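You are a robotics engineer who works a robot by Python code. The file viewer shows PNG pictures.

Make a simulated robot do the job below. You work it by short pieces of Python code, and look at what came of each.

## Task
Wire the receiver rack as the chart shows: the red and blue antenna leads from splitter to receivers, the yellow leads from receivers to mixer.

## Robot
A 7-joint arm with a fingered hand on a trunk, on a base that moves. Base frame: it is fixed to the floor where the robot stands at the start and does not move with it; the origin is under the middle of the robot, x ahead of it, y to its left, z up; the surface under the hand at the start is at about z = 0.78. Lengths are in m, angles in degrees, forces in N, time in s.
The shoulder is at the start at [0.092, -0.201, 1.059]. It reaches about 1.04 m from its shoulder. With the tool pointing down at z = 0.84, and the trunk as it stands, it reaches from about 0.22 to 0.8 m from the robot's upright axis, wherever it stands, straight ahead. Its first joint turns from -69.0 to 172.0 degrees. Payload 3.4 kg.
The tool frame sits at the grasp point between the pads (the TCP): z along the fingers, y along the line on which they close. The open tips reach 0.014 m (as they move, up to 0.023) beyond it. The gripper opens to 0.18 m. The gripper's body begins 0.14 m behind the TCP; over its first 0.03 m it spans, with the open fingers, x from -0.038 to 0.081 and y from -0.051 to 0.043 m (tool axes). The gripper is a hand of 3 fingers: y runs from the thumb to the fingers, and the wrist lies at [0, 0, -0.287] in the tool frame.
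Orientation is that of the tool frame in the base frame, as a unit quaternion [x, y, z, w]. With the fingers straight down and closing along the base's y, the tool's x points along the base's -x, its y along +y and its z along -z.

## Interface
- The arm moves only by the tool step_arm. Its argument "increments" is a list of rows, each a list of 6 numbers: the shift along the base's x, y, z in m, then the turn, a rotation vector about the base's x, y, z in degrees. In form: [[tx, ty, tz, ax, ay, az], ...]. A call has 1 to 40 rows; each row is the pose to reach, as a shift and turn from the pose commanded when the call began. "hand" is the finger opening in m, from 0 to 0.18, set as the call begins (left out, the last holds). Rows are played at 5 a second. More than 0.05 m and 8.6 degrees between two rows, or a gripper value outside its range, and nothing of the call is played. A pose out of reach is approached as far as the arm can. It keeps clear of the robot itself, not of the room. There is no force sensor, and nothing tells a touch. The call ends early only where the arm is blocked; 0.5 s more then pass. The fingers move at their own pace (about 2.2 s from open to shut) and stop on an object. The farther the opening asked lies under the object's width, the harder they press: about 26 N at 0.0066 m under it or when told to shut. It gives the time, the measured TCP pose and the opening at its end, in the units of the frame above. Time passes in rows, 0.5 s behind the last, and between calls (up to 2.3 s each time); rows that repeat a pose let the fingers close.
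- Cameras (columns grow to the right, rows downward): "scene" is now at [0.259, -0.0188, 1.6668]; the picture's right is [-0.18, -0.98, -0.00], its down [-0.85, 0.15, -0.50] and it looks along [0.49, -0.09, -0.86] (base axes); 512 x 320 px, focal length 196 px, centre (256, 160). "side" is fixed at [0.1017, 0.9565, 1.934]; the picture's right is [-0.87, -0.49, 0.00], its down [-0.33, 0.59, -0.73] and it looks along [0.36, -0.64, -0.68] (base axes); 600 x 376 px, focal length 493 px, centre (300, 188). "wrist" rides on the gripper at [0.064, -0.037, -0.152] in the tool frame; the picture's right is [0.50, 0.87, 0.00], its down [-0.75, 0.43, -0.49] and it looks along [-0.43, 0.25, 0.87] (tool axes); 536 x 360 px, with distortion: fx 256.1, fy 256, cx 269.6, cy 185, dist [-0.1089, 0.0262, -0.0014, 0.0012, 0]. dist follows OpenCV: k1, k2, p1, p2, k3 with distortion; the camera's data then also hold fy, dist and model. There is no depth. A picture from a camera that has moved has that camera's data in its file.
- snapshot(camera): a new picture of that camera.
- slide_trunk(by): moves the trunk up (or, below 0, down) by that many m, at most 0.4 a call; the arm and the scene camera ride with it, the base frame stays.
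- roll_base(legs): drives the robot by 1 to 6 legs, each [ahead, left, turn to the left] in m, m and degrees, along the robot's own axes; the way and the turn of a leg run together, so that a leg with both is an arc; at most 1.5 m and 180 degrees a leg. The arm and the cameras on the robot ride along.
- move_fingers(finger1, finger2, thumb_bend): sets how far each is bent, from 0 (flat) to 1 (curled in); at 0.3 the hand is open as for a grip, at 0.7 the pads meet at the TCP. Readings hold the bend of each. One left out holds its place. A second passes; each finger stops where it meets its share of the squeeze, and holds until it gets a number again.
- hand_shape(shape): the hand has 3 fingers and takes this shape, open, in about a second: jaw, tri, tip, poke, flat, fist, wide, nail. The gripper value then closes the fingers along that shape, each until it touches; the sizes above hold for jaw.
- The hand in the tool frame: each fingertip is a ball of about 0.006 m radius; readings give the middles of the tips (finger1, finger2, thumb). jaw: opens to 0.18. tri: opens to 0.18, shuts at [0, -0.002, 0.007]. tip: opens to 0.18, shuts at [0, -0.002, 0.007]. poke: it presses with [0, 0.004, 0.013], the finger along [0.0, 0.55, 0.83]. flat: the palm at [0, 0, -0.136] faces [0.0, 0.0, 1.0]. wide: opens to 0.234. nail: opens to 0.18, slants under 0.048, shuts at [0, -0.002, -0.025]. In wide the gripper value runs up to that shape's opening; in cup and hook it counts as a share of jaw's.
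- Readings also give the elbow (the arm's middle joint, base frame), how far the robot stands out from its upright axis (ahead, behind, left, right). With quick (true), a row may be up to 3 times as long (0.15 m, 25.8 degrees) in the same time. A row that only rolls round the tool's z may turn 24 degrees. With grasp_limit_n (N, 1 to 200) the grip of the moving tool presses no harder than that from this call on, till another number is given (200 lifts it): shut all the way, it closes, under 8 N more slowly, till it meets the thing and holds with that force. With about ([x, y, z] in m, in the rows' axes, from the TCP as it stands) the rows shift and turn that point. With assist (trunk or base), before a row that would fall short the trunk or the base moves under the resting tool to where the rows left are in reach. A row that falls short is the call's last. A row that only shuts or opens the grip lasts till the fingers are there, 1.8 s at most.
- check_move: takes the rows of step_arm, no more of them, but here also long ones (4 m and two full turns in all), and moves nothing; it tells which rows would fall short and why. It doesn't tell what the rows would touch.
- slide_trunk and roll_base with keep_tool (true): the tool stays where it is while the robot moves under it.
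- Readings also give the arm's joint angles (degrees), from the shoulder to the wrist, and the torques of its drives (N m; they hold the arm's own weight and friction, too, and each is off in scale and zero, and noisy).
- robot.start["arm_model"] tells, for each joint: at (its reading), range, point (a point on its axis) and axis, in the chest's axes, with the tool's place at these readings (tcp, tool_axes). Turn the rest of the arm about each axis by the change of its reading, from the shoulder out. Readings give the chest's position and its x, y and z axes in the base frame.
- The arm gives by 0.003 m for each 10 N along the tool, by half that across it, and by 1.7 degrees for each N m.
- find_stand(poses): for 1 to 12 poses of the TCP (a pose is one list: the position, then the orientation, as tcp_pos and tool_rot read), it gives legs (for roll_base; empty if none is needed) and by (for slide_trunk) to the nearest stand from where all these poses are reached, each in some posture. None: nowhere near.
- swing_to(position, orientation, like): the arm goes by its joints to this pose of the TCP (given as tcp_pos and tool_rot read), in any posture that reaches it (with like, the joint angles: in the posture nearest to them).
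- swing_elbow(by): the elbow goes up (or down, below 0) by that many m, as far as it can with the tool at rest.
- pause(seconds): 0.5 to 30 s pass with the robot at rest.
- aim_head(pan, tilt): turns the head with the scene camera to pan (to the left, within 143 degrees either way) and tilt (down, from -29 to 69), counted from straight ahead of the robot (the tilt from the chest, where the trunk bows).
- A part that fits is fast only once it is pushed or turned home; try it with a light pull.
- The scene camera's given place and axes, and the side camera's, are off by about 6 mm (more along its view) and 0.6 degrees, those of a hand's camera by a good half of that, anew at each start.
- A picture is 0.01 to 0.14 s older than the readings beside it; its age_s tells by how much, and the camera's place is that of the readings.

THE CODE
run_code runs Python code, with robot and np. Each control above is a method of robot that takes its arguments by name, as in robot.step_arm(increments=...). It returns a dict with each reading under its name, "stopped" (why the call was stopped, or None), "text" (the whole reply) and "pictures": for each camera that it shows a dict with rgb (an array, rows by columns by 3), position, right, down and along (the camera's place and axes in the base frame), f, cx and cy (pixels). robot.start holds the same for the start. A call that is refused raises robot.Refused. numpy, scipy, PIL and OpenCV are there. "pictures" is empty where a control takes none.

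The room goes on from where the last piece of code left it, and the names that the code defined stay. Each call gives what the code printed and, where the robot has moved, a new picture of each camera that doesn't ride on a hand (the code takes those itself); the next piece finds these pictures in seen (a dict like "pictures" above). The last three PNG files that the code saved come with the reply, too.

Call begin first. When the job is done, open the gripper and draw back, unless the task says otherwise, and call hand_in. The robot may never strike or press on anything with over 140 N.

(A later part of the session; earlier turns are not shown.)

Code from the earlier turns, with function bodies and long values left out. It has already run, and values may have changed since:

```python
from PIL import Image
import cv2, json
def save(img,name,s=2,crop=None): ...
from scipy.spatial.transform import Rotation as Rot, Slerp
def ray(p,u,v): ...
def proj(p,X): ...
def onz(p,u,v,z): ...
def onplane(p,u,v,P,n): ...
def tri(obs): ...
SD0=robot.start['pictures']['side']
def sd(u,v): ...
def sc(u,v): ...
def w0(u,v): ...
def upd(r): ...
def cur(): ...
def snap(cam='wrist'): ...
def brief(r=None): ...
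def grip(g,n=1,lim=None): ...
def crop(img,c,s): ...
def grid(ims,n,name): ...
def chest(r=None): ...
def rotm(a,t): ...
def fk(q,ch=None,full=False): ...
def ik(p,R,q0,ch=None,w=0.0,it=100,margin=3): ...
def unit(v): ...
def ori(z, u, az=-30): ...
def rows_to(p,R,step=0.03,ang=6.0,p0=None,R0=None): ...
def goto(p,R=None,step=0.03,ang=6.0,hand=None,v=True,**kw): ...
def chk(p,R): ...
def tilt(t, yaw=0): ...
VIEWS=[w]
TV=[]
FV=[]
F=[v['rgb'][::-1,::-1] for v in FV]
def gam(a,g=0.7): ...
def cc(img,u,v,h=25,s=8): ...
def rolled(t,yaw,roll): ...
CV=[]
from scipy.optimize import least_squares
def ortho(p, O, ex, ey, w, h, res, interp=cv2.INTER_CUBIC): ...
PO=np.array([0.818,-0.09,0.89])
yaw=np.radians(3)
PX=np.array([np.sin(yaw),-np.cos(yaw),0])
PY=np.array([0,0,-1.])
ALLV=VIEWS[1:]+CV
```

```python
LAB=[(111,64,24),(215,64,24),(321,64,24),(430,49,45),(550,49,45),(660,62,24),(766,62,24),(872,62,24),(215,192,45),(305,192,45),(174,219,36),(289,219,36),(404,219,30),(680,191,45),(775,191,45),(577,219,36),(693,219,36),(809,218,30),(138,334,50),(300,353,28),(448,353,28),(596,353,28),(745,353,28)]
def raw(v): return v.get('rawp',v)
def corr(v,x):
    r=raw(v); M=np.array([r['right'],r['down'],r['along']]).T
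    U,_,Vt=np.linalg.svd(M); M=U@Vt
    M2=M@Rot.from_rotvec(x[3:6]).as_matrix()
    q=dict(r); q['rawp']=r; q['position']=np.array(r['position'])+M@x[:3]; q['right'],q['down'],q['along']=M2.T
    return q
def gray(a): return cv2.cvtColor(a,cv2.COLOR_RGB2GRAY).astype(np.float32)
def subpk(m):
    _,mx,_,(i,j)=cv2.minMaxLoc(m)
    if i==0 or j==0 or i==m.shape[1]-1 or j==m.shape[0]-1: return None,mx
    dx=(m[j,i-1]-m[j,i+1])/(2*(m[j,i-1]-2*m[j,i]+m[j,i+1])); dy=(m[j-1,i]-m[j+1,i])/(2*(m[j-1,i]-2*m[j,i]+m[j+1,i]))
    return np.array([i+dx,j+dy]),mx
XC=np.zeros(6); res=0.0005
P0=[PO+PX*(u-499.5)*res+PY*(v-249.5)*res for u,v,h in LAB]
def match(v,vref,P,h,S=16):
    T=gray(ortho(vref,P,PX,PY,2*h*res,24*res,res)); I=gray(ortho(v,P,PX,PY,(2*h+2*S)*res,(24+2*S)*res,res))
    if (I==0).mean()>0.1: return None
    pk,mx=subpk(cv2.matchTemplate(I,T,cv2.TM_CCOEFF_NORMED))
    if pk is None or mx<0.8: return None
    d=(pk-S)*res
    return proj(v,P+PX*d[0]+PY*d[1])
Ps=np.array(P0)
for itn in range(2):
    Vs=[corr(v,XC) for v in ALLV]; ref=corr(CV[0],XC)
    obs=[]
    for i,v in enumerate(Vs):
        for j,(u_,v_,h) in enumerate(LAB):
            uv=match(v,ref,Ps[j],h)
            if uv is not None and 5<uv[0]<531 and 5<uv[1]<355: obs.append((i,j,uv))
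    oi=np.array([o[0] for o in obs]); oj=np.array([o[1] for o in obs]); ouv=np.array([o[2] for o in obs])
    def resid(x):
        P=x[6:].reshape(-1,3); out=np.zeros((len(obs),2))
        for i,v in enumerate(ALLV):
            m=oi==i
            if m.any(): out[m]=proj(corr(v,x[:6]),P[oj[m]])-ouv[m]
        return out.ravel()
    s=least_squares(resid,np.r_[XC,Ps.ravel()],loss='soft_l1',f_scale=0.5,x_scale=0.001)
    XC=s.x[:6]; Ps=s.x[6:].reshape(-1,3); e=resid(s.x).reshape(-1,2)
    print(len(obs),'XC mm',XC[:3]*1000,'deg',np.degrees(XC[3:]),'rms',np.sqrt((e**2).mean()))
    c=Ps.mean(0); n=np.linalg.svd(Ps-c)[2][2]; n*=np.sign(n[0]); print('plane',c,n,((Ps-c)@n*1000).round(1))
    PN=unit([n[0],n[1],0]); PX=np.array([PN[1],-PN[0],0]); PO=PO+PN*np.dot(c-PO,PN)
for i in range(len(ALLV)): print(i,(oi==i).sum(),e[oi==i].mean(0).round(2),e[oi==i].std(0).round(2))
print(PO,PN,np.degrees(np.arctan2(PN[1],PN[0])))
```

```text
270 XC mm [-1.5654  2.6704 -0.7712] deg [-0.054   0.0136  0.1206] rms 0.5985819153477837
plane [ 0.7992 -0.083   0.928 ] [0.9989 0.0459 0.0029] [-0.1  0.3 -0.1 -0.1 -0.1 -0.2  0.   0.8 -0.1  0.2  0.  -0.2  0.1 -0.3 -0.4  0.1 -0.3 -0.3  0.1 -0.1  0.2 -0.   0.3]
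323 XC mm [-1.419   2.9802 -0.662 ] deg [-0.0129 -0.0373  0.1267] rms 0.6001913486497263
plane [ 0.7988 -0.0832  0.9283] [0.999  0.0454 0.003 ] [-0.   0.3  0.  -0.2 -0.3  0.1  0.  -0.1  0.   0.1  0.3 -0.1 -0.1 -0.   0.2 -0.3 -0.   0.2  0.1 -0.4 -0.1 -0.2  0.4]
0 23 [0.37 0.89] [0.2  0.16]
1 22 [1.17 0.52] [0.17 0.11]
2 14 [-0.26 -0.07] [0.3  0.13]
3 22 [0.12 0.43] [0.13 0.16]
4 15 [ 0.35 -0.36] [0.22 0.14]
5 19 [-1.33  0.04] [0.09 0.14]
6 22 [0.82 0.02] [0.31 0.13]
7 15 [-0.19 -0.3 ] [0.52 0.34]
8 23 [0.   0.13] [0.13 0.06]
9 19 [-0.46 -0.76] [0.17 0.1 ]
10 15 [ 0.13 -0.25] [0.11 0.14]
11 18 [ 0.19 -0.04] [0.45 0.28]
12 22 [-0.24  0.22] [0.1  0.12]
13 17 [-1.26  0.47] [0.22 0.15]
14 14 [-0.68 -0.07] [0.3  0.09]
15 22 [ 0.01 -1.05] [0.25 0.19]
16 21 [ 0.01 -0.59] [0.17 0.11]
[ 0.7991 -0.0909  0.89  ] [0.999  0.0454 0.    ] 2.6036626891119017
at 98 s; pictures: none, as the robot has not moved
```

```python
def snap(cam='wrist'):
    r=robot.snapshot(camera=cam); p=r['pictures'][cam]; p['tcp'],p['R']=cur()
    return corr(p,XC) if cam=='wrist' else p
Ps=Ps-np.outer((Ps-PO)@PN,PN)
def refine(v,ref,verbose=False,S=16):
    # pose of the camera from the labels, with the reading as a prior
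    P=[];U=[]
    for j,(u_,v_,h) in enumerate(LAB):
        uv=match(v,ref,Ps[j],h,S)
        if uv is not None and 5<uv[0]<531 and 5<uv[1]<355: P.append(Ps[j]);U.append(uv)
    if len(P)<2: return v,None
    P=np.array(P);U=np.array(U)
    f=lambda x: np.r_[((proj(corr(v,XC+x),P)-U)/0.2).ravel(),x[:3]/0.0005,x[3:]/np.radians(0.15)]
    s=least_squares(f,np.zeros(6),loss='soft_l1',x_scale=0.001)
    if verbose: print(len(P),(s.x[:3]*1000).round(2),np.degrees(s.x[3:]).round(2),(s.fun[:-6].std()*0.2).round(2))
    return corr(v,XC+s.x),s.x
REF=corr(CV[0],XC)
RV=[refine(corr(v,XC),REF,True)[0] for v in ALLV]
os_=np.array([ortho(v,PO,PX,PY,0.48,0.24,0.0004) for v in RV]).astype(np.float32)
os_[(os_.sum(-1)==0)]=np.nan
MOS=np.nan_to_num(np.nanmedian(os_,0)).astype(np.uint8)
Image.fromarray(gam(MOS)).save('a.png')
```

```text
23 [0.12 0.44 1.06] [-0.06  0.06  0.08] 0.1
22 [0.95 0.44 0.02] [ 0.02  0.05 -0.03] 0.05
14 [-0.18  0.08 -0.17] [ 0.07 -0.01 -0.04] 0.07
22 [-0.13  0.19  0.01] [-0.    0.05 -0.05] 0.07
15 [-0.06 -0.3   0.76] [0.06 0.03 0.05] 0.05
19 [-0.79 -0.02  0.05] [ 0.01 -0.12  0.04] 0.05
22 [0.72 0.03 0.84] [0.   0.04 0.01] 0.06
15 [0.22 0.02 2.13] [ 0.02  0.   -0.02] 0.05
23 [ 0. -0. -0.] [-0. -0.  0.] 0.0
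19 [-0.27 -0.3  -0.06] [ 0.14 -0.02 -0.04] 0.03
14 [ 0.06 -0.65  0.45] [-0.03  0.03  0.07] 0.06
18 [-0.06 -0.2  -1.41] [-0.1   0.05  0.12] 0.06
22 [-0.23  0.18  0.37] [0.02 0.   0.04] 0.05
18 [-0.95  0.03  0.02] [-0.08 -0.08 -0.12] 0.06
14 [-0.83 -0.39  0.51] [-0.03  0.01 -0.13] 0.08
22 [ 0.15 -0.73  0.95] [ 0.13 -0.05 -0.  ] 0.04
21 [-0.16 -0.21 -0.25] [ 0.11  0.02 -0.02] 0.05
at 98 s; pictures: a.png
```

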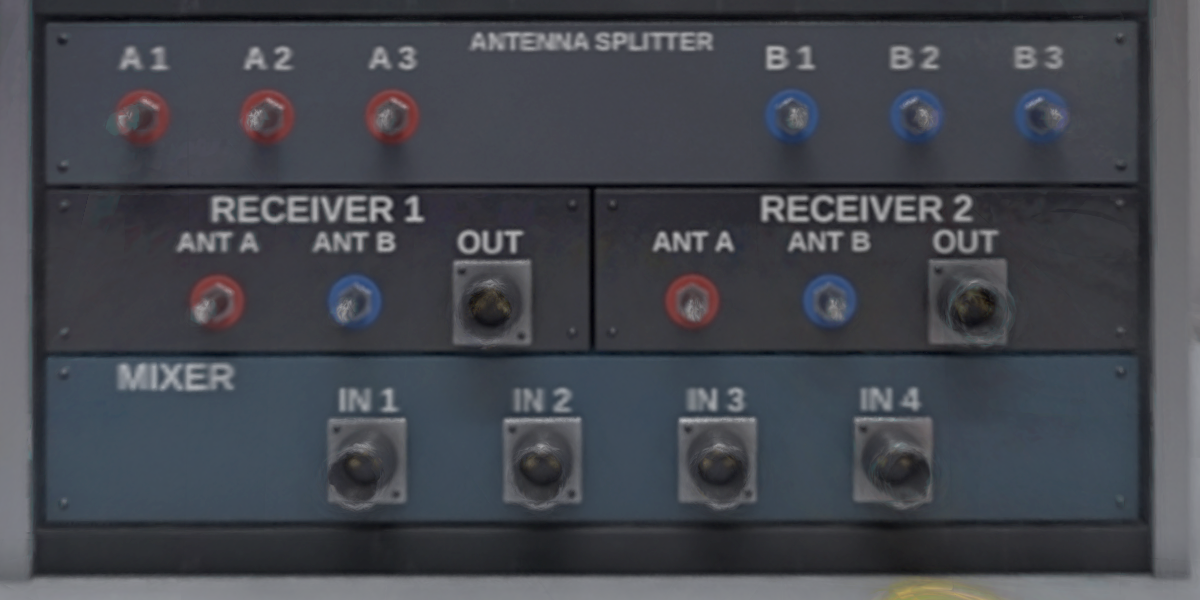

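```python
PC=PO+PX*(592.3-599.5)*0.0004
SOCK={}
for n,(a,z) in dict(A1=(-180,.9631),A2=(-130,.9631),B1=(80,.9633),B2=(130,.9634),R1A=(-150,.8891),R1B=(-95,.8892),R1O=(-40,.8892),R2A=(40,.8894),R2B=(95,.8894),R2O=(150,.8894),IN1=(-90,.8258),IN3=(50,.8258)).items():
    s=PC+PX*a/1000; s[2]=z; SOCK[n]=s; print(n,s)
def stack(Vs,P,w=0.04,res=0.0002):
    o=np.array([ortho(v,P,PX,PY,w,w,res) for v in Vs]).astype(np.float32); o[o.sum(-1)==0]=np.nan
    return np.nan_to_num(np.nanmedian(o,0)).astype(np.uint8)
ims=[]
for n in ('R1B','B1','R1O','IN1','IN3'):
    for d in (0.006,0.010,0.013,0.016,0.019,0.022):
        a=gam(stack(RV,SOCK[n]-PN*d)).copy(); cv2.drawMarker(a,(100,100),(0,255,0),cv2.MARKER_CROSS,8); ims.append(a)
grid(ims,6,'a.png')
```

```text
A1 [0.7908 0.0918 0.9631]
A2 [0.7931 0.0419 0.9631]
B1 [ 0.8027 -0.1679  0.9633]
B2 [ 0.8049 -0.2179  0.9634]
R1A [0.7922 0.0619 0.8891]
R1B [0.7947 0.0069 0.8892]
R1O [ 0.7972 -0.048   0.8892]
R2A [ 0.8008 -0.1279  0.8894]
R2B [ 0.8033 -0.1829  0.8894]
R2O [ 0.8058 -0.2378  0.8894]
IN1 [0.7949 0.0019 0.8258]
IN3 [ 0.8013 -0.1379  0.8258]
at 98 s; pictures: a.png
```

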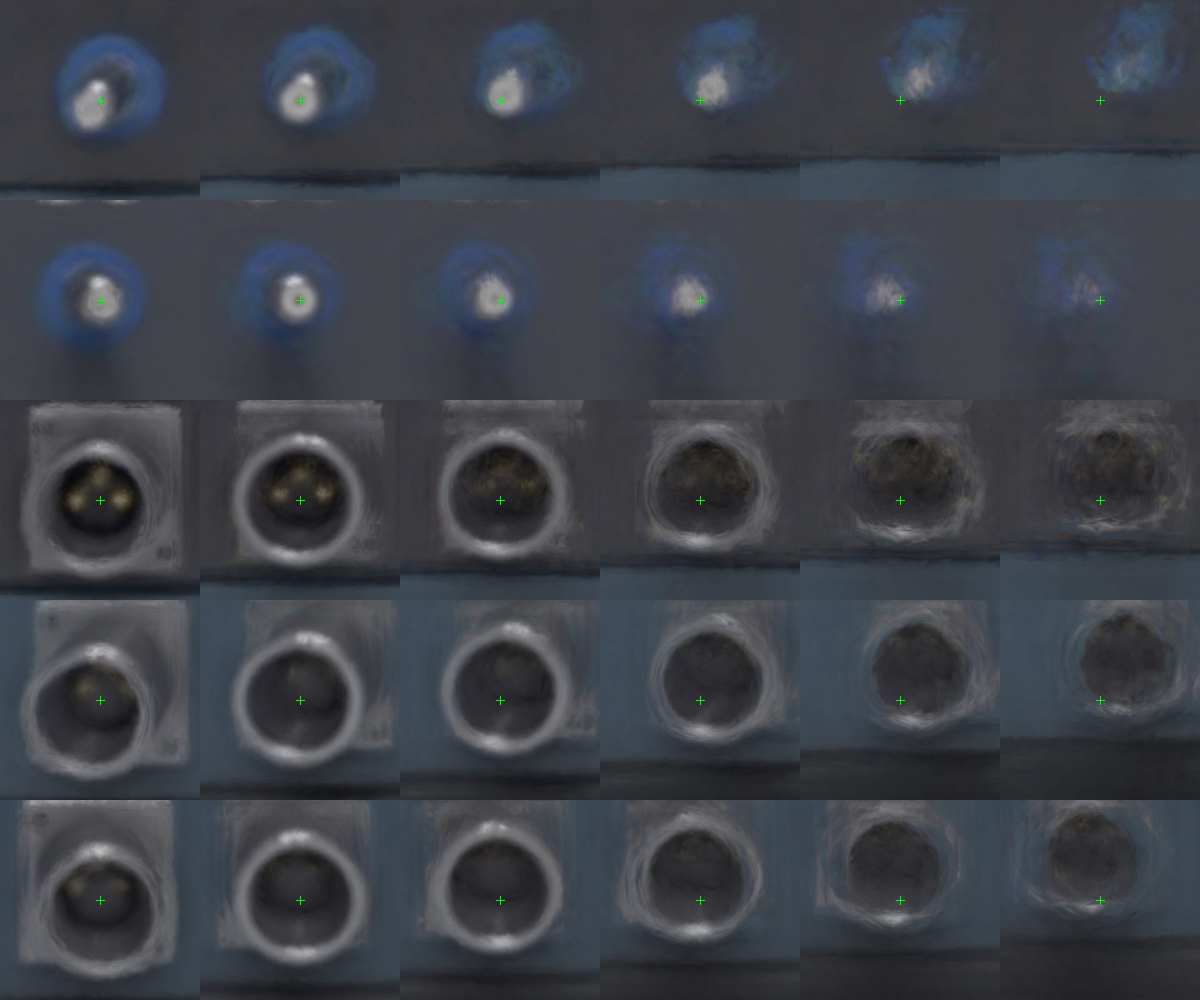

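```python
TVc=[corr(v,XC) for v in TV]; FVc=[corr(v,XC) for v in FV]
def top(v,c,w=0.2,h=0.2,res=0.0004,z=0.788,gridmm=0.02):
    # picture up = +x, right = -y
    a=gam(ortho(v,[c[0],c[1],z],[0,-1,0],[-1,0,0],w,h,res),0.8).copy()
    H,W=a.shape[:2]
    if gridmm:
        for y in np.arange(np.ceil((c[1]-w/2)/gridmm),np.floor((c[1]+w/2)/gridmm)+1)*gridmm:
            u=int(round((c[1]-y)/res+(W-1)/2)); cv2.line(a,(u,0),(u,8),(255,255,255),1); cv2.putText(a,'%.2f'%y,(u-16,20),0,0.35,(255,255,255),1)
            for x in np.arange(np.ceil((c[0]-h/2)/gridmm),np.floor((c[0]+h/2)/gridmm)+1)*gridmm:
                vv=int(round((c[0]-x)/res+(H-1)/2)); cv2.circle(a,(u,vv),1,(0,255,0),-1)
        for x in np.arange(np.ceil((c[0]-h/2)/gridmm),np.floor((c[0]+h/2)/gridmm)+1)*gridmm:
            vv=int(round((c[0]-x)/res+(H-1)/2)); cv2.putText(a,'%.2f'%x,(0,vv+4),0,0.35,(255,255,255),1)
    return a
grid([top(TVc[0],(0.51,-0.38),0.12,0.12,0.0002),top(TVc[1],(0.58,-0.24),0.12,0.12,0.0002),top(TVc[2],(0.50,-0.03),0.12,0.12,0.0002),top(TVc[1],(0.48,-0.15),0.12,0.12,0.0002)],2,'a.png')
def fl(v,u,w): return (v,535-u,359-w)
# middle hole of silver plug (right lead), pixels from the enlarged crops
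print(tri([fl(FVc[2],173+(976-800)/8-.5,240+(618-400)/8-.5),fl(TVc[1],80+547/3-.5,100+394/3-.5)]))
```

```text
(array([ 0.5414, -0.1975,  0.7945]), [0.0002, 0.0002])
at 98 s; pictures: a.png
```

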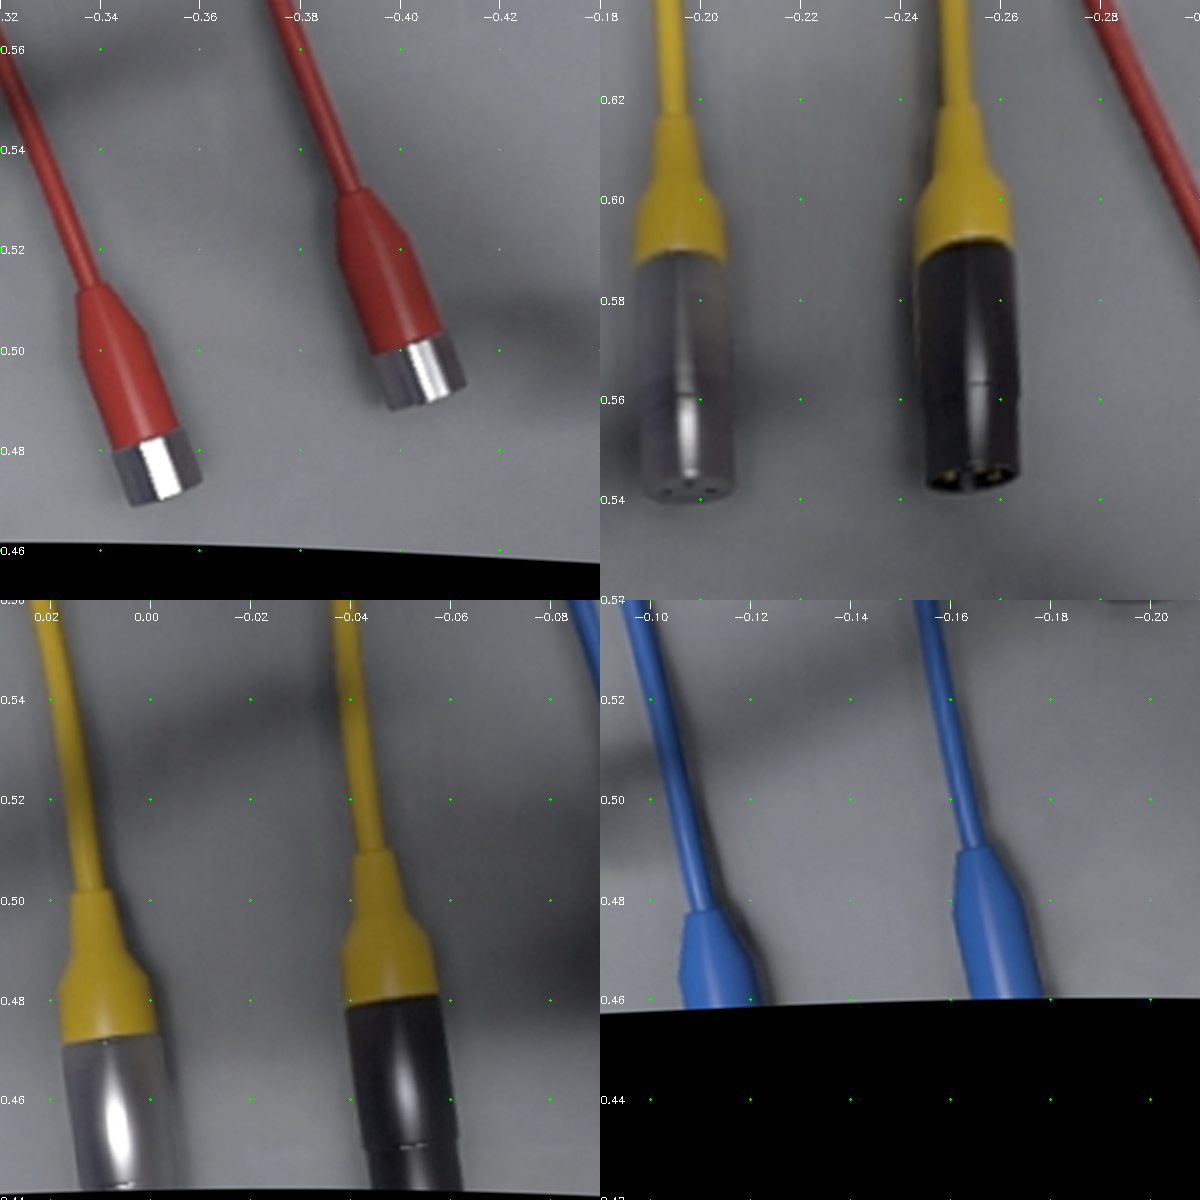

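```python
from scipy.ndimage import map_coordinates, gaussian_filter
# segments: (s0,r0,s1,r1) in mm from the tip; rings: (s,r,kind)
MOD={'bnc':dict(seg=[(1,7.7,11,7.7),(13.5,7,32,7),(34,6.7,44,3.8)],ring=[(0,7.7,'tip'),(12,7.7,'mid')],R=7.5),
     'xlr':dict(seg=[(1,9.3,16,9.3),(18,10,45,10),(47.5,9,53,9),(55,8.4,60,5.6),(63,4.9,75,4.1)],ring=[(0,9.3,'tip'),(46,10,'mid')],R=10)}
def outline(kind,T,a,O,ds=1.5):
    M=MOD[kind]; P=[];N=[];S=[]
    d=T-O; dp=d-a*np.dot(d,a); L=np.linalg.norm(dp); e1=-dp/L; e2=np.cross(a,e1)
    for s0,r0,s1,r1 in M['seg']:
        k=(r1-r0)/(s1-s0)
        for s in np.linspace(s0,s1,int((s1-s0)/ds)+1):
            r=(r0+k*(s-s0))/1000; C=T-a*s/1000
            c=np.clip((r+k*np.dot(a,C-O))/L,-1,1); sn=np.sqrt(1-c*c)
            for sg in (1,-1):
                e=e1*c+sg*e2*sn; P.append(C+r*e); N.append(unit(e+k*a)); S.append(s)
    front=np.dot(a,d)<0
    for s,r,kd in M['ring']:
        for ph in np.radians(np.linspace(-65,65,11)):
            sg=-1 if (kd=='tip' and front) else 1
            e=sg*e1*np.cos(ph)+e2*np.sin(ph); X=T-a*s/1000+e*r/1000
            t=np.cross(a,e); n=unit(np.cross(t,X-O)); P.append(X); N.append(n); S.append(-1-s)
    return np.array(P),np.array(N),np.array(S)
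def tealmask(img):
    f=img.astype(float); r,g,b=f[...,0],f[...,1],f[...,2]
    m=(g>r*1.25+4)&(b>r*1.2+3)&(g>b*0.93)
    return cv2.dilate(cv2.morphologyEx(m.astype(np.uint8),cv2.MORPH_OPEN,np.ones((3,3))),np.ones((5,5)))>0
def edges(v,kind,T,a,rng,mask):
    P,N,S=outline(kind,T,a,v['position'])
    uv=proj(v,P); n=proj(v,P+N*1e-4)-uv; n/=np.linalg.norm(n,axis=1)[:,None]
    t=np.arange(-rng-0.5,rng+0.51,0.25)
    pts=uv[:,None]+n[:,None]*t[None,:,None]
    img=v['rgb'].astype(float)
    pr=np.stack([map_coordinates(img[...,c],[pts[...,1],pts[...,0]],order=1,mode='nearest') for c in range(3)],-1)
    g=np.linalg.norm(pr[:,4:]-pr[:,:-4],axis=-1); tt=t[2:-2]
    gw=g*np.exp(-0.5*(tt/rng)**2)
    k=gw.argmax(1); off=np.zeros(len(k))
    for i in range(len(k)):
        sl=slice(max(0,k[i]-3),k[i]+4); w=np.maximum(g[i,sl]-0.5*g[i,k[i]],0)+1e-9; off[i]=(w*tt[sl]).sum()/w.sum()
    q=uv+n*off[:,None]; st=g[np.arange(len(k)),k]
    ok=(st>8)&(uv[:,0]>2)&(uv[:,0]<533)&(uv[:,1]>2)&(uv[:,1]<357)
    for z in (uv,q):
        ok&=~mask[np.clip(z[:,1].round().astype(int),0,359),np.clip(z[:,0].round().astype(int),0,535)]
    return q,n,ok*np.minimum(1,st/30)
def fitplug(Vs,kind,par,x0,prior=None,rngs=(5,3,2,1.5)):
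    x=np.array(x0,float); masks=[tealmask(v['rgb']) for v in Vs]
    for rng in rngs:
        T,a=par(x); E=[edges(v,kind,T,a,rng,m) for v,m in zip(Vs,masks)]
        def f(x):
            T,a=par(x); o=[]
            for v,(q,n,w) in zip(Vs,E):
                P,_,_=outline(kind,T,a,v['position']); o.append(((proj(v,P)-q)*n).sum(1)*w)
            if prior is not None: o.append(prior(x))
            return np.concatenate(o)
        s=least_squares(f,x,loss='cauchy',f_scale=0.5,x_scale=np.where(np.arange(len(x))<99,0.001,1),max_nfev=15); x=s.x
    return x,float(np.median(np.abs(s.fun[s.fun!=0])))
def overlay(v,items,h=45,s=7,c=None,rot=False):
    pts=[proj(v,outline(k,T,a,v['position'])[0]) for k,T,a in items]
    if c is None: c=pts[0].mean(0)
    M=np.array([[s,0,-(c[0]-h)*s],[0,s,-(c[1]-h)*s]],float)
    im=gam(cv2.warpAffine(v['rgb'],M,(2*h*s,2*h*s),flags=cv2.INTER_CUBIC),0.75).copy()
    for P,col in zip(pts,[(0,255,0),(255,0,255),(255,255,0)]*3):
        for u in P: cv2.circle(im,tuple(int(round(z)) for z in (M@np.r_[u,1])),1,col,-1)
    return im[::-1,::-1].copy() if rot else im
ZT=0.780
def par_table(kind): return lambda x:(np.array([x[0],x[1],ZT+MOD[kind]['R']/1000]),np.array([np.cos(x[2]),np.sin(x[2]),0]))
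par5=lambda x:(x[:3],np.array([np.cos(x[3])*np.cos(x[4]),np.sin(x[3])*np.cos(x[4]),np.sin(x[4])]))
ims=[]
for kind,Vs,x0 in (('bnc',[TVc[0],FVc[3]],[0.471,-0.353,0.7875,np.radians(200),0]),('xlr',[TVc[0],TVc[1],FVc[2]],[0.543,-0.2545,0.79,np.radians(183),0]),('xlr',[TVc[2],FVc[0],FVc[1]],[0.434,-0.054,0.79,np.radians(187),0])):
    x,e=fitplug(Vs,kind,par5,x0); print(kind,x[:3],np.degrees(x[3:]),e)
    ims+= [overlay(v,[(kind,*par5(x))],55,5,rot=True) for v in (Vs[0],Vs[-1])]
grid(ims[0::2]+ims[1::2],3,'a.png')
```

```text
bnc [ 0.4709 -0.3534  0.7859] [199.9637   2.2392] 0.2890697222767507
xlr [ 0.5445 -0.2537  0.7894] [182.2565   0.0155] 0.32988902714047263
xlr [ 0.4343 -0.0551  0.7887] [188.0956  -0.5135] 0.3531083361793741
at 98 s; pictures: a.png
```

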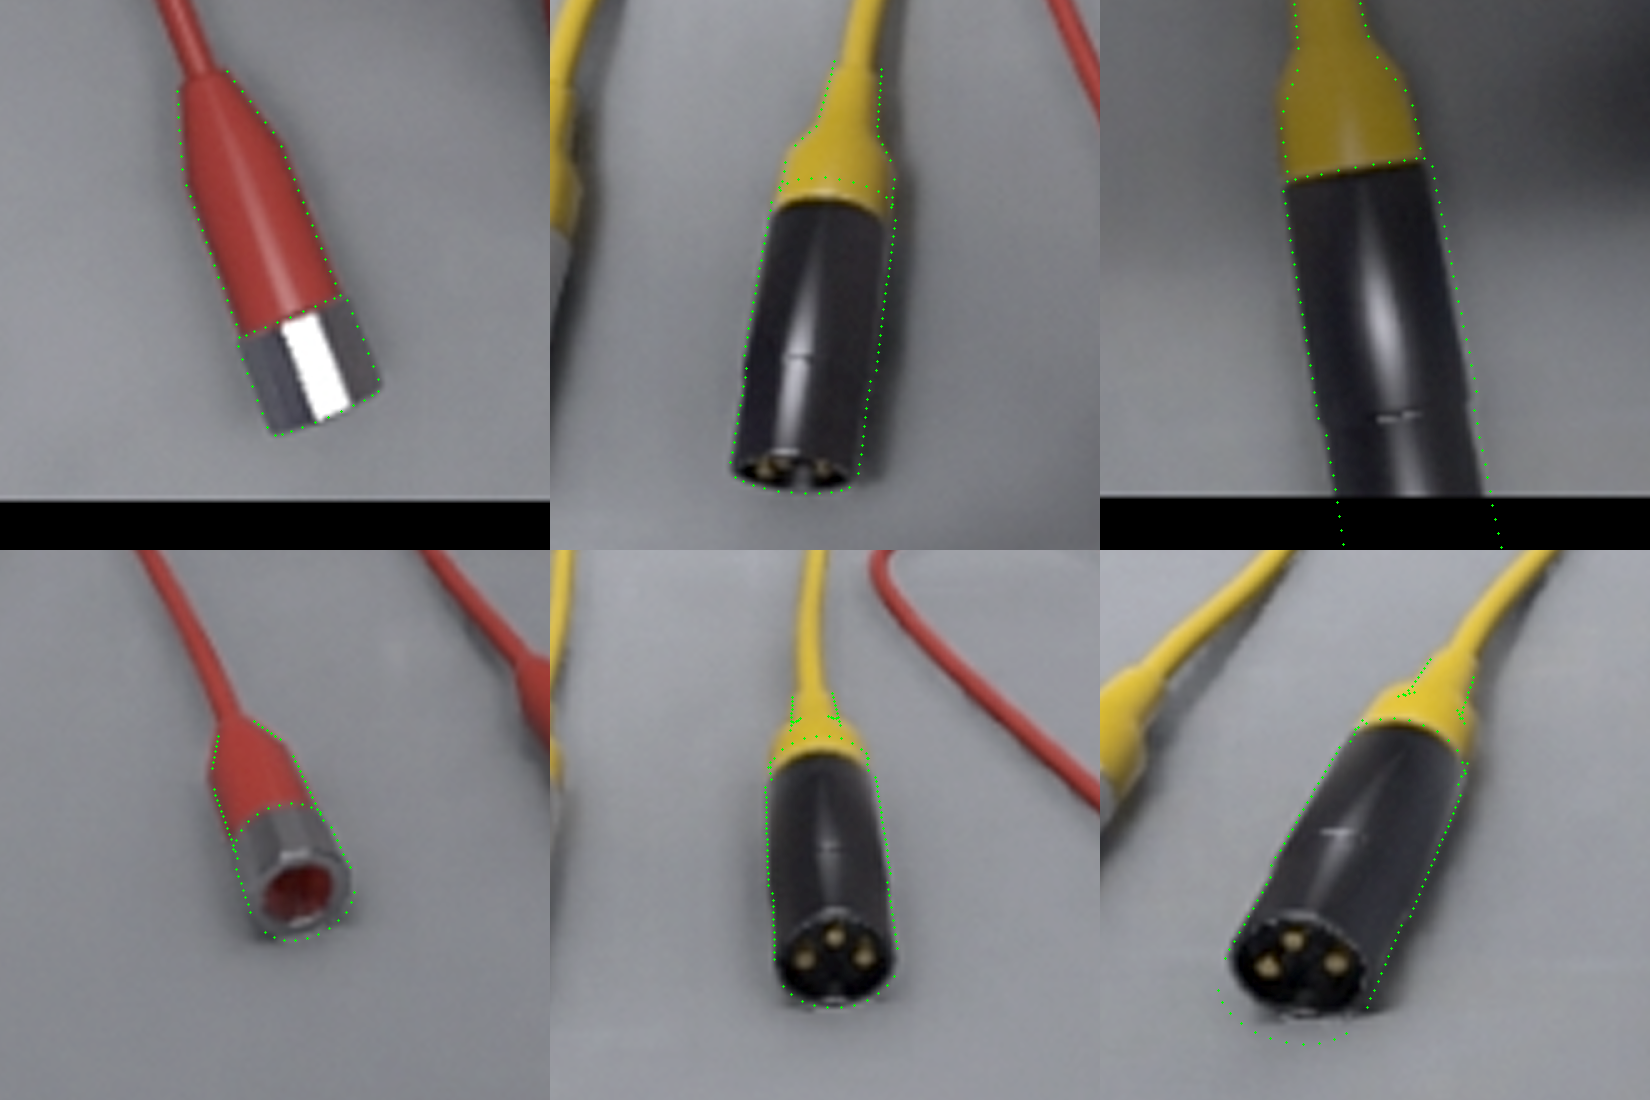

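```python
def setx(d):
    rn,rb,L,ry,ds,rt1,rt2=d
    MOD['xlr']=dict(seg=[(1,rn,14.5,rn),(17,rb,42,rb),(45,ry,51,ry),(53+ds,ry-0.8,57.5+ds,5.6),(60+ds,rt1,72.1+ds,rt2)],ring=[(0,rn,'tip'),(L,rb,'mid')],R=rb)
def setb(d):
    rr,rb,L,ds,rt=d
    MOD['bnc']=dict(seg=[(1,rr,10.2,rr),(13.5,rb,31,rb),(34+ds,rb-0.3,43.1+ds,rt)],ring=[(0,rr,'tip'),(L,rr,'mid')],R=rr)
def fitdims(Vs,kind,x0,d0,setf):
    def par(x):
        setf(x[5:]*1000); return par5(x[:5])
    x,e=fitplug(Vs,kind,par,np.r_[x0,np.array(d0)/1000],rngs=(4,2.5,2,1.5))
    print(kind,x[:3],np.degrees(x[3:5]),(x[5:]*1000).round(2),e); setf(x[5:]*1000); return x
ims=[]
for kind,Vs,x0,d0,sf in (('bnc',[TVc[0],FVc[3]],[0.471,-0.353,0.7865,np.radians(200),0],[7.7,7,12,0,4],setb),('xlr',[TVc[2],FVc[0],FVc[1]],[0.437,-0.055,0.789,np.radians(188),0],[9,9.5,43,9,0,4.8,4],setx),('xlr',[TVc[0],TVc[1],FVc[2]],[0.5445,-0.2537,0.789,np.radians(183),0],[9,9.5,43,9,0,4.8,4],setx)):
    x=fitdims(Vs,kind,x0,d0,sf)
    ims+= [overlay(v,[(kind,*par5(x))],55,5,rot=True) for v in (Vs[0],Vs[-1])]
grid(ims[0::2]+ims[1::2],3,'a.png')
```

```text
bnc [ 0.4708 -0.3533  0.7864] [199.6065   3.4793] [ 7.59  7.18 11.56 -0.47  4.27] 0.2957143192069841
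xlr [ 0.4382 -0.0545  0.7888] [187.8105  -0.8998] [ 9.35  9.58 41.92  8.57  1.77  4.79  2.98] 0.35673000373672326
xlr [ 0.5436 -0.2537  0.7904] [182.2466  -0.1486] [ 8.93  9.3  42.29  8.78  2.29  5.03  2.92] 0.2434490584335433
at 98 s; pictures: a.png
```

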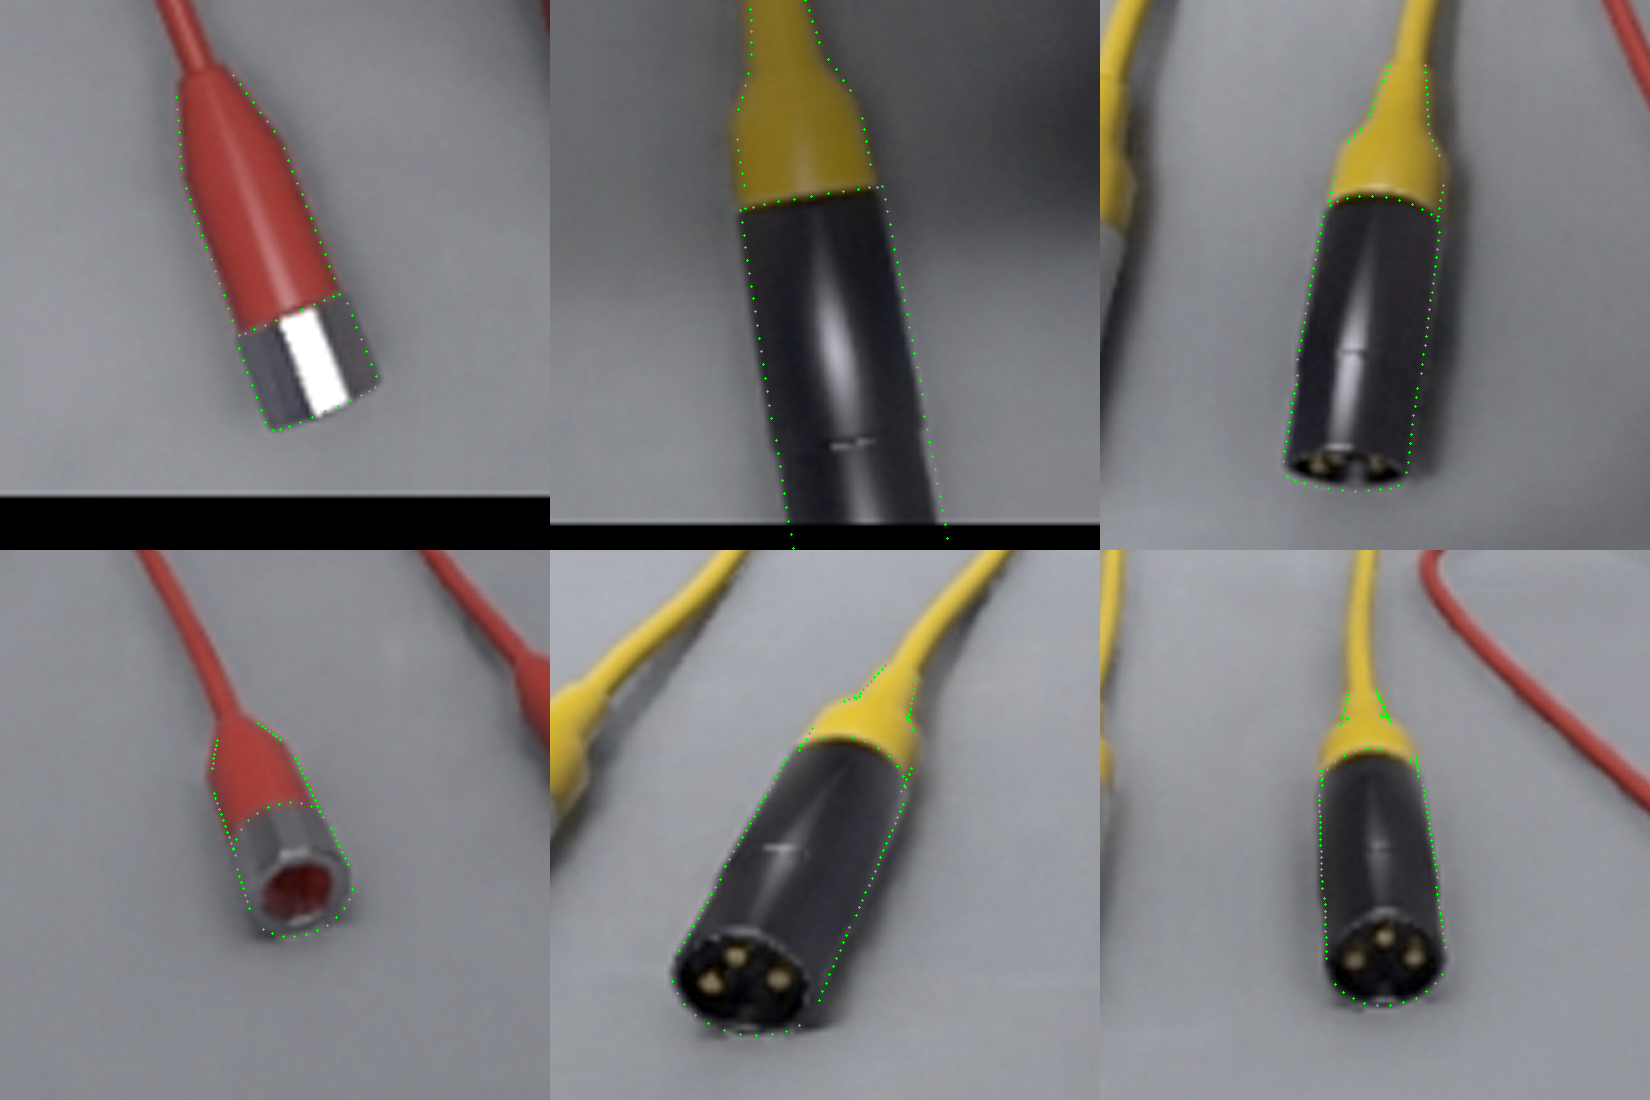

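```python
MOD['xlr']=dict(seg=[(1,9,14,9),(16.5,9.5,41,9.5),(44,9,52,9),(55,8.1,59.5,5.6),(62,4.8,72,3.7)],ring=[(0,9,'tip'),(42,9.5,'mid')],R=9.5)
MOD['bnc']=dict(seg=[(1,7.55,10.2,7.55),(13.5,7.05,31,7.05),(33.5,6.7,42.6,4.2)],ring=[(0,7.55,'tip'),(11.5,7.55,'mid')],R=7.5)
cBR=np.array([0.7338,0.2079,0.7779]);cTR=np.array([0.8847,0.2122,1.0413]);cBL=np.array([0.7173,0.6276,0.7811])
cc0=(cTR+cBL)/2; cex=unit(cBR-cBL); cey=unit(cBR-cTR)
grid([ortho(corr(CV[1],XC),cc0,cex,cey,0.46,0.33,0.0006),ortho(SD0,cc0,cex,cey,0.46,0.33,0.0006)],2,'b.png')
Z=np.array([0,0,1.])
def pinchpose(P,a,beta,h,up=Z):
    b=np.radians(beta); a=unit(a); up=unit(up-a*np.dot(up,a))
    z=a*np.cos(b)-up*np.sin(b); th=a*np.sin(b)+up*np.cos(b)
    R=ori(z,th,-90)
    return np.array(P)-R.apply([0,h/np.sqrt(3),0.007]),R
def hd(deg): return np.array([np.cos(np.radians(deg)),np.sin(np.radians(deg)),0])
def fingers(f1=None,f2=None,th=None,wait=0,v=True):
    kw={k:float(x) for k,x in (('finger1',f1),('finger2',f2),('thumb_bend',th)) if x is not None}
    r=upd(robot.move_fingers(**kw))
    if wait: r=upd(robot.pause(seconds=wait))
    if v: print('bend',r['bend'],'tips mm',(np.array(r['fingertips'])*1000).round(1).tolist(),'gap',r['finger_gap'],r['stopped'] or '')
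    return r
goto([0.58,-0.08,0.97],ori(tilt(70),[0,0,-1]))
fingers(0.6,0.6,0.3,wait=1.5)
T=np.array([0.438,-0.0545,0.7895]); a=hd(187.8)
p,R=pinchpose(T-a*0.036,a,90,0.0155)
goto(p+Z*0.1,R); goto(p+Z*0.035,R)
w=snap(); x,e=fitplug([w],'xlr',par_table('xlr'),[T[0],T[1],np.radians(187.8)]); print(x[:2],np.degrees(x[2]),e)
Image.fromarray(overlay(w,[('xlr',*par_table('xlr')(x))],90,5)).save('a.png')
```

```text
goto err mm [-0.2  1.3 -0.6] deg 0.41 q [65.8, 36.8, -87.2, 115.8, 47.4, -84.3, 20.5] stop None
bend [0.6, 0.6, 0.29] tips mm [[25.1, 14.9, 6.8], [-25.2, 14.1, 7.0], [-0.2, -95.4, 8.1]] gap 0.0989 
goto err mm [ 0.6992 -0.7713  0.    ] deg 0.26 q [52.6, 31.6, -77.9, 114.3, 57.7, -95.0, 70.0] stop None
goto err mm [-0.7008 -0.5713 -0.5   ] deg 0.3 q [48.8, 30.5, -81.7, 108.1, 52.3, -87.9, 67.7] stop None
[ 0.4384 -0.0547] 187.88111816307466 0.16464627450745928
at 106 s; pictures: scene, side, b.png, a.png
```

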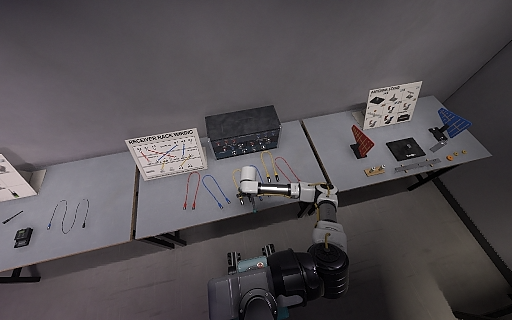

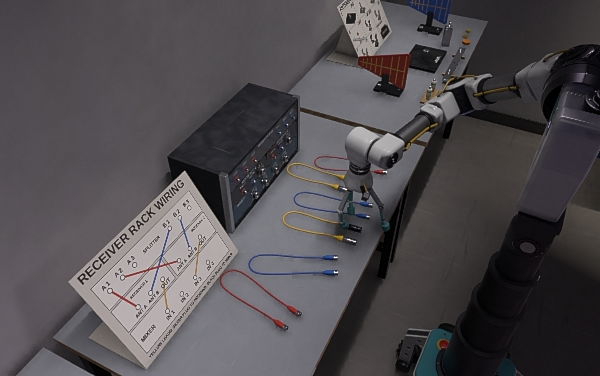

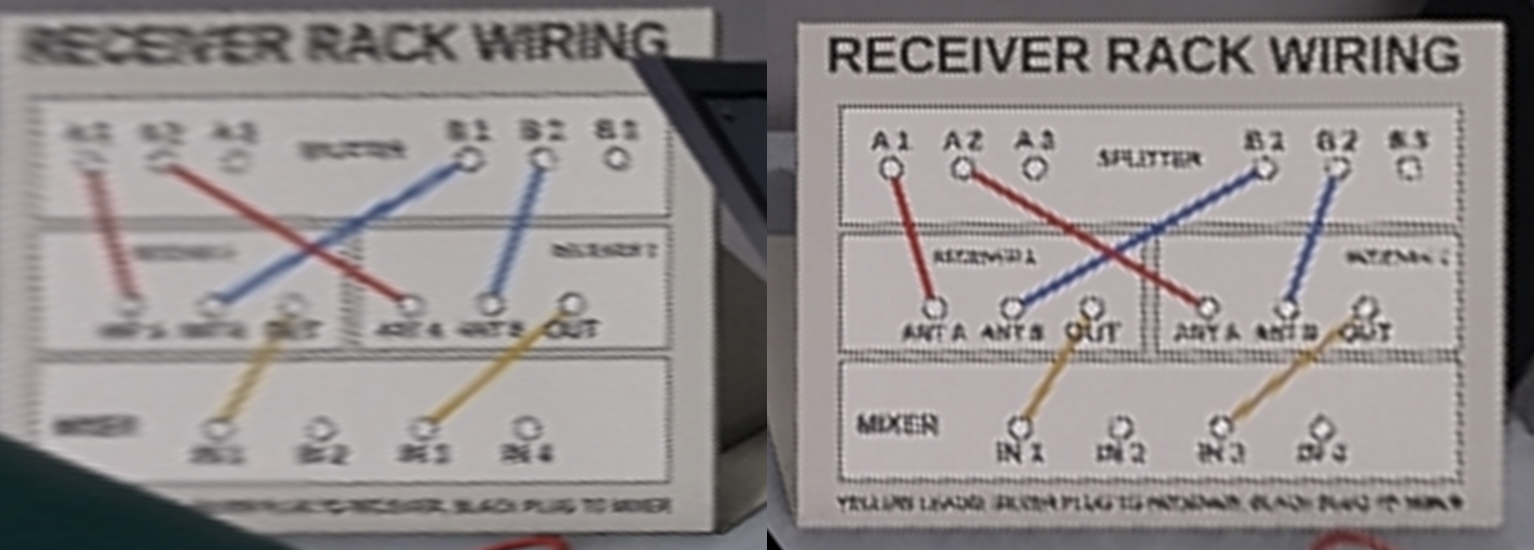

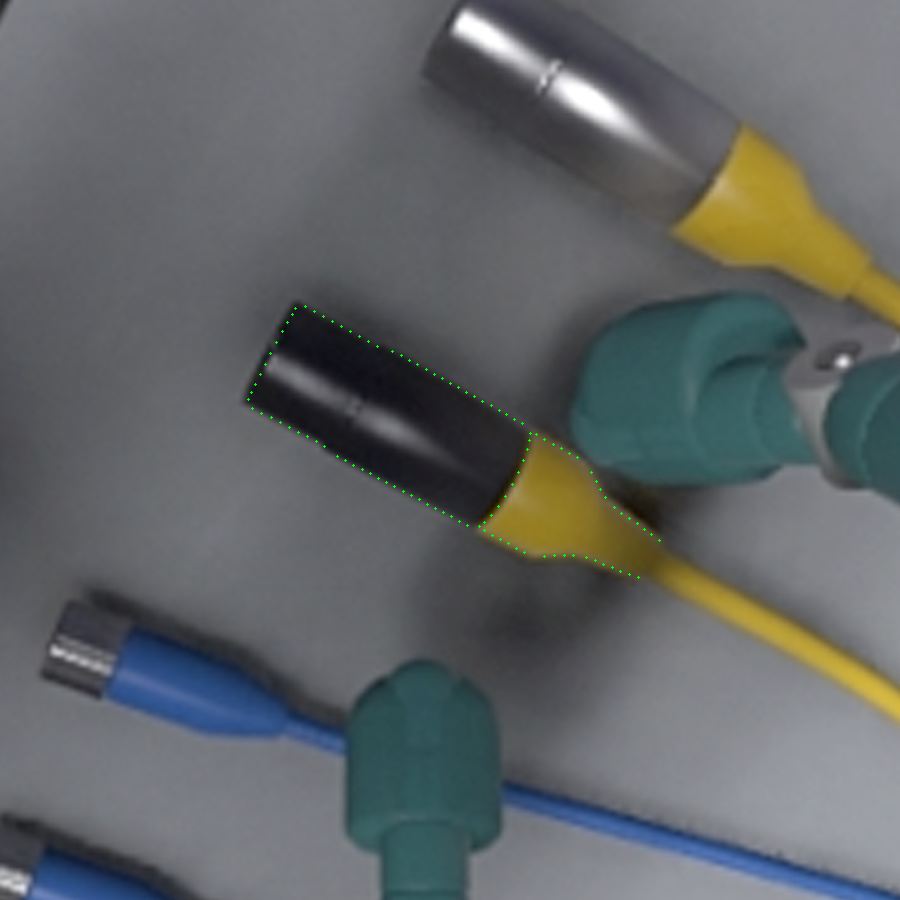

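```python
def fine(p,R,tol=0.0006,n=2,**kw):
    r=goto(p,R,v=False,**kw)
    for i in range(n):
        pc,Rc=cur()
        if np.linalg.norm(pc-p)<tol or r['stopped']: break
        r=goto(p,R,v=False)
    pc,Rc=cur(); print('at err mm',((pc-p)*1000).round(1),round(np.degrees((Rc*R.inv()).magnitude()),2),'q',r['joint angles'],r['stopped'] or '')
    return r
goto(p,R,step=0.012)
w0_=snap()
fingers(0.64,0.64)
fingers(0.68,0.68)
w1=snap()
fingers(0.75,0.75)
w2=snap()
goto(p+Z*0.02,R,step=0.006)
w3=snap(); brief()
c=(280,165)
grid([overlay(w,[],60,5,c=c) for w in (w0_,w1,w2,w3)],2,'a.png')
```

```text
goto err mm [0.7992 0.3287 1.3   ] deg 0.51 q [46.8, 29.0, -83.2, 103.8, 49.4, -85.0, 66.6] stop None
bend [0.64, 0.64, 0.29] tips mm [[16.9, 10.5, 7.6], [-18.6, 9.6, 6.6], [-0.2, -95.4, 8.1]] gap 0.0923 
bend [0.66, 0.67, 0.29] tips mm [[13.6, 5.6, 9.3], [-12.3, 4.7, 9.2], [-0.2, -95.4, 8.1]] gap 0.0873 
bend [0.67, 0.68, 0.29] tips mm [[12.7, 1.2, 9.1], [-12.0, 1.1, 8.5], [-0.2, -95.4, 8.1]] gap 0.0833 
goto err mm [-0.9008 -0.0713 -1.5   ] deg 0.33 q [47.6, 29.8, -82.0, 106.1, 51.1, -86.9, 66.9] stop None
t 111.5 tcp [0.4639, -0.0509, 0.815] rot [0.657, 0.754, -0.002, -0.002] gap 0.0833 bend [0.67, 0.68, 0.29] stop None
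  q [47.6, 29.8, -82.0, 106.1, 51.1, -86.9, 66.9] elbow [0.2826, -0.3647, 1.1481] tips [[0.0127, 0.0012, 0.0091], [-0.0134, 0.0007, 0.0079], [-0.0002, -0.0954, 0.0081]]
at 112 s; pictures: scene, side, a.png
```

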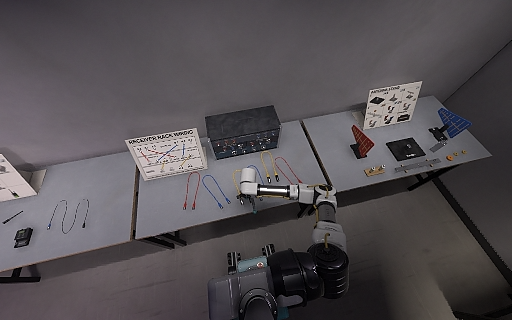

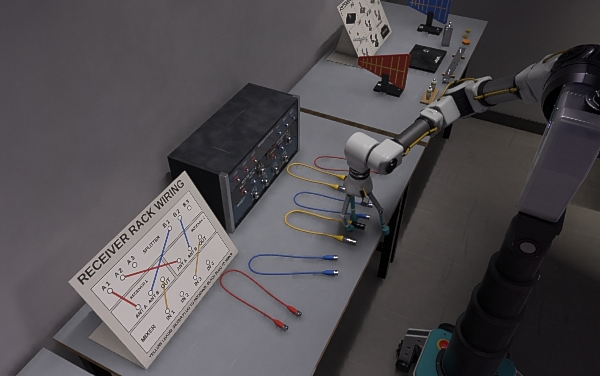

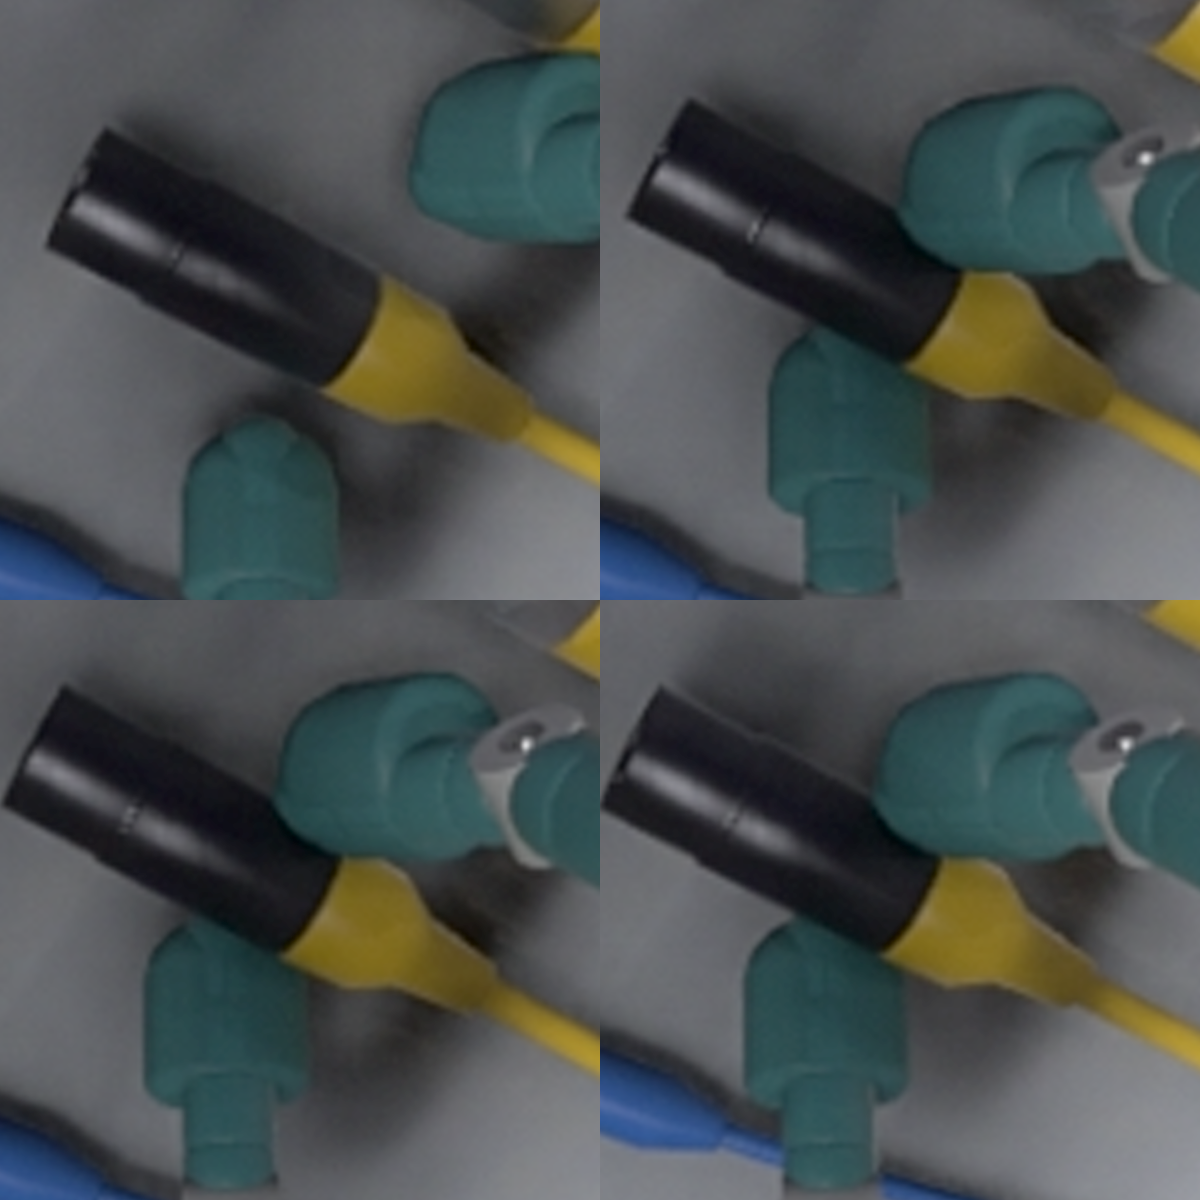

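```python
fingers(th=0.45)
def sidecrop(c=(200,120,400,280),s=3): return crop(snap('side')['rgb'],c,s)
ims=[];ims2=[]
for P,h in (((0.49,-0.09,0.82),230),((0.55,-0.12,0.825),270),((0.63,-0.09,0.825),315),((0.685,-0.02,0.82),362)):
    p,R=pinchpose(P,hd(h),90,0.008)
    goto(p,R,step=0.015,ang=6); ims.append(sidecrop()); ims2.append(snap()['rgb'])
grid(ims,2,'a.png'); grid(ims2,2,'b.png')
```

```text
bend [0.68, 0.69, 0.39] tips mm [[14.3, -1.7, 8.4], [-12.6, -3.6, 7.1], [-0.2, -71.9, 8.9]] gap 0.056 
goto err mm [-1.1311 -0.8618  0.2   ] deg 0.43 q [55.0, 35.4, -87.5, 106.5, 57.3, -81.3, 23.3] stop None
goto err mm [ 0.2    -1.0812  0.2   ] deg 0.62 q [62.5, 34.5, -91.8, 96.3, 64.6, -75.3, -24.6] stop None
goto err mm [0.934 1.266 0.4  ] deg 0.49 q [67.8, 21.9, -94.4, 75.0, 71.9, -72.7, -78.2] stop None
goto err mm [-0.116   0.4388 -0.2   ] deg 0.17 q [69.3, 2.4, -95.9, 44.7, 79.2, -70.5, -136.5] stop None
at 122 s; pictures: scene, side, a.png, b.png
```

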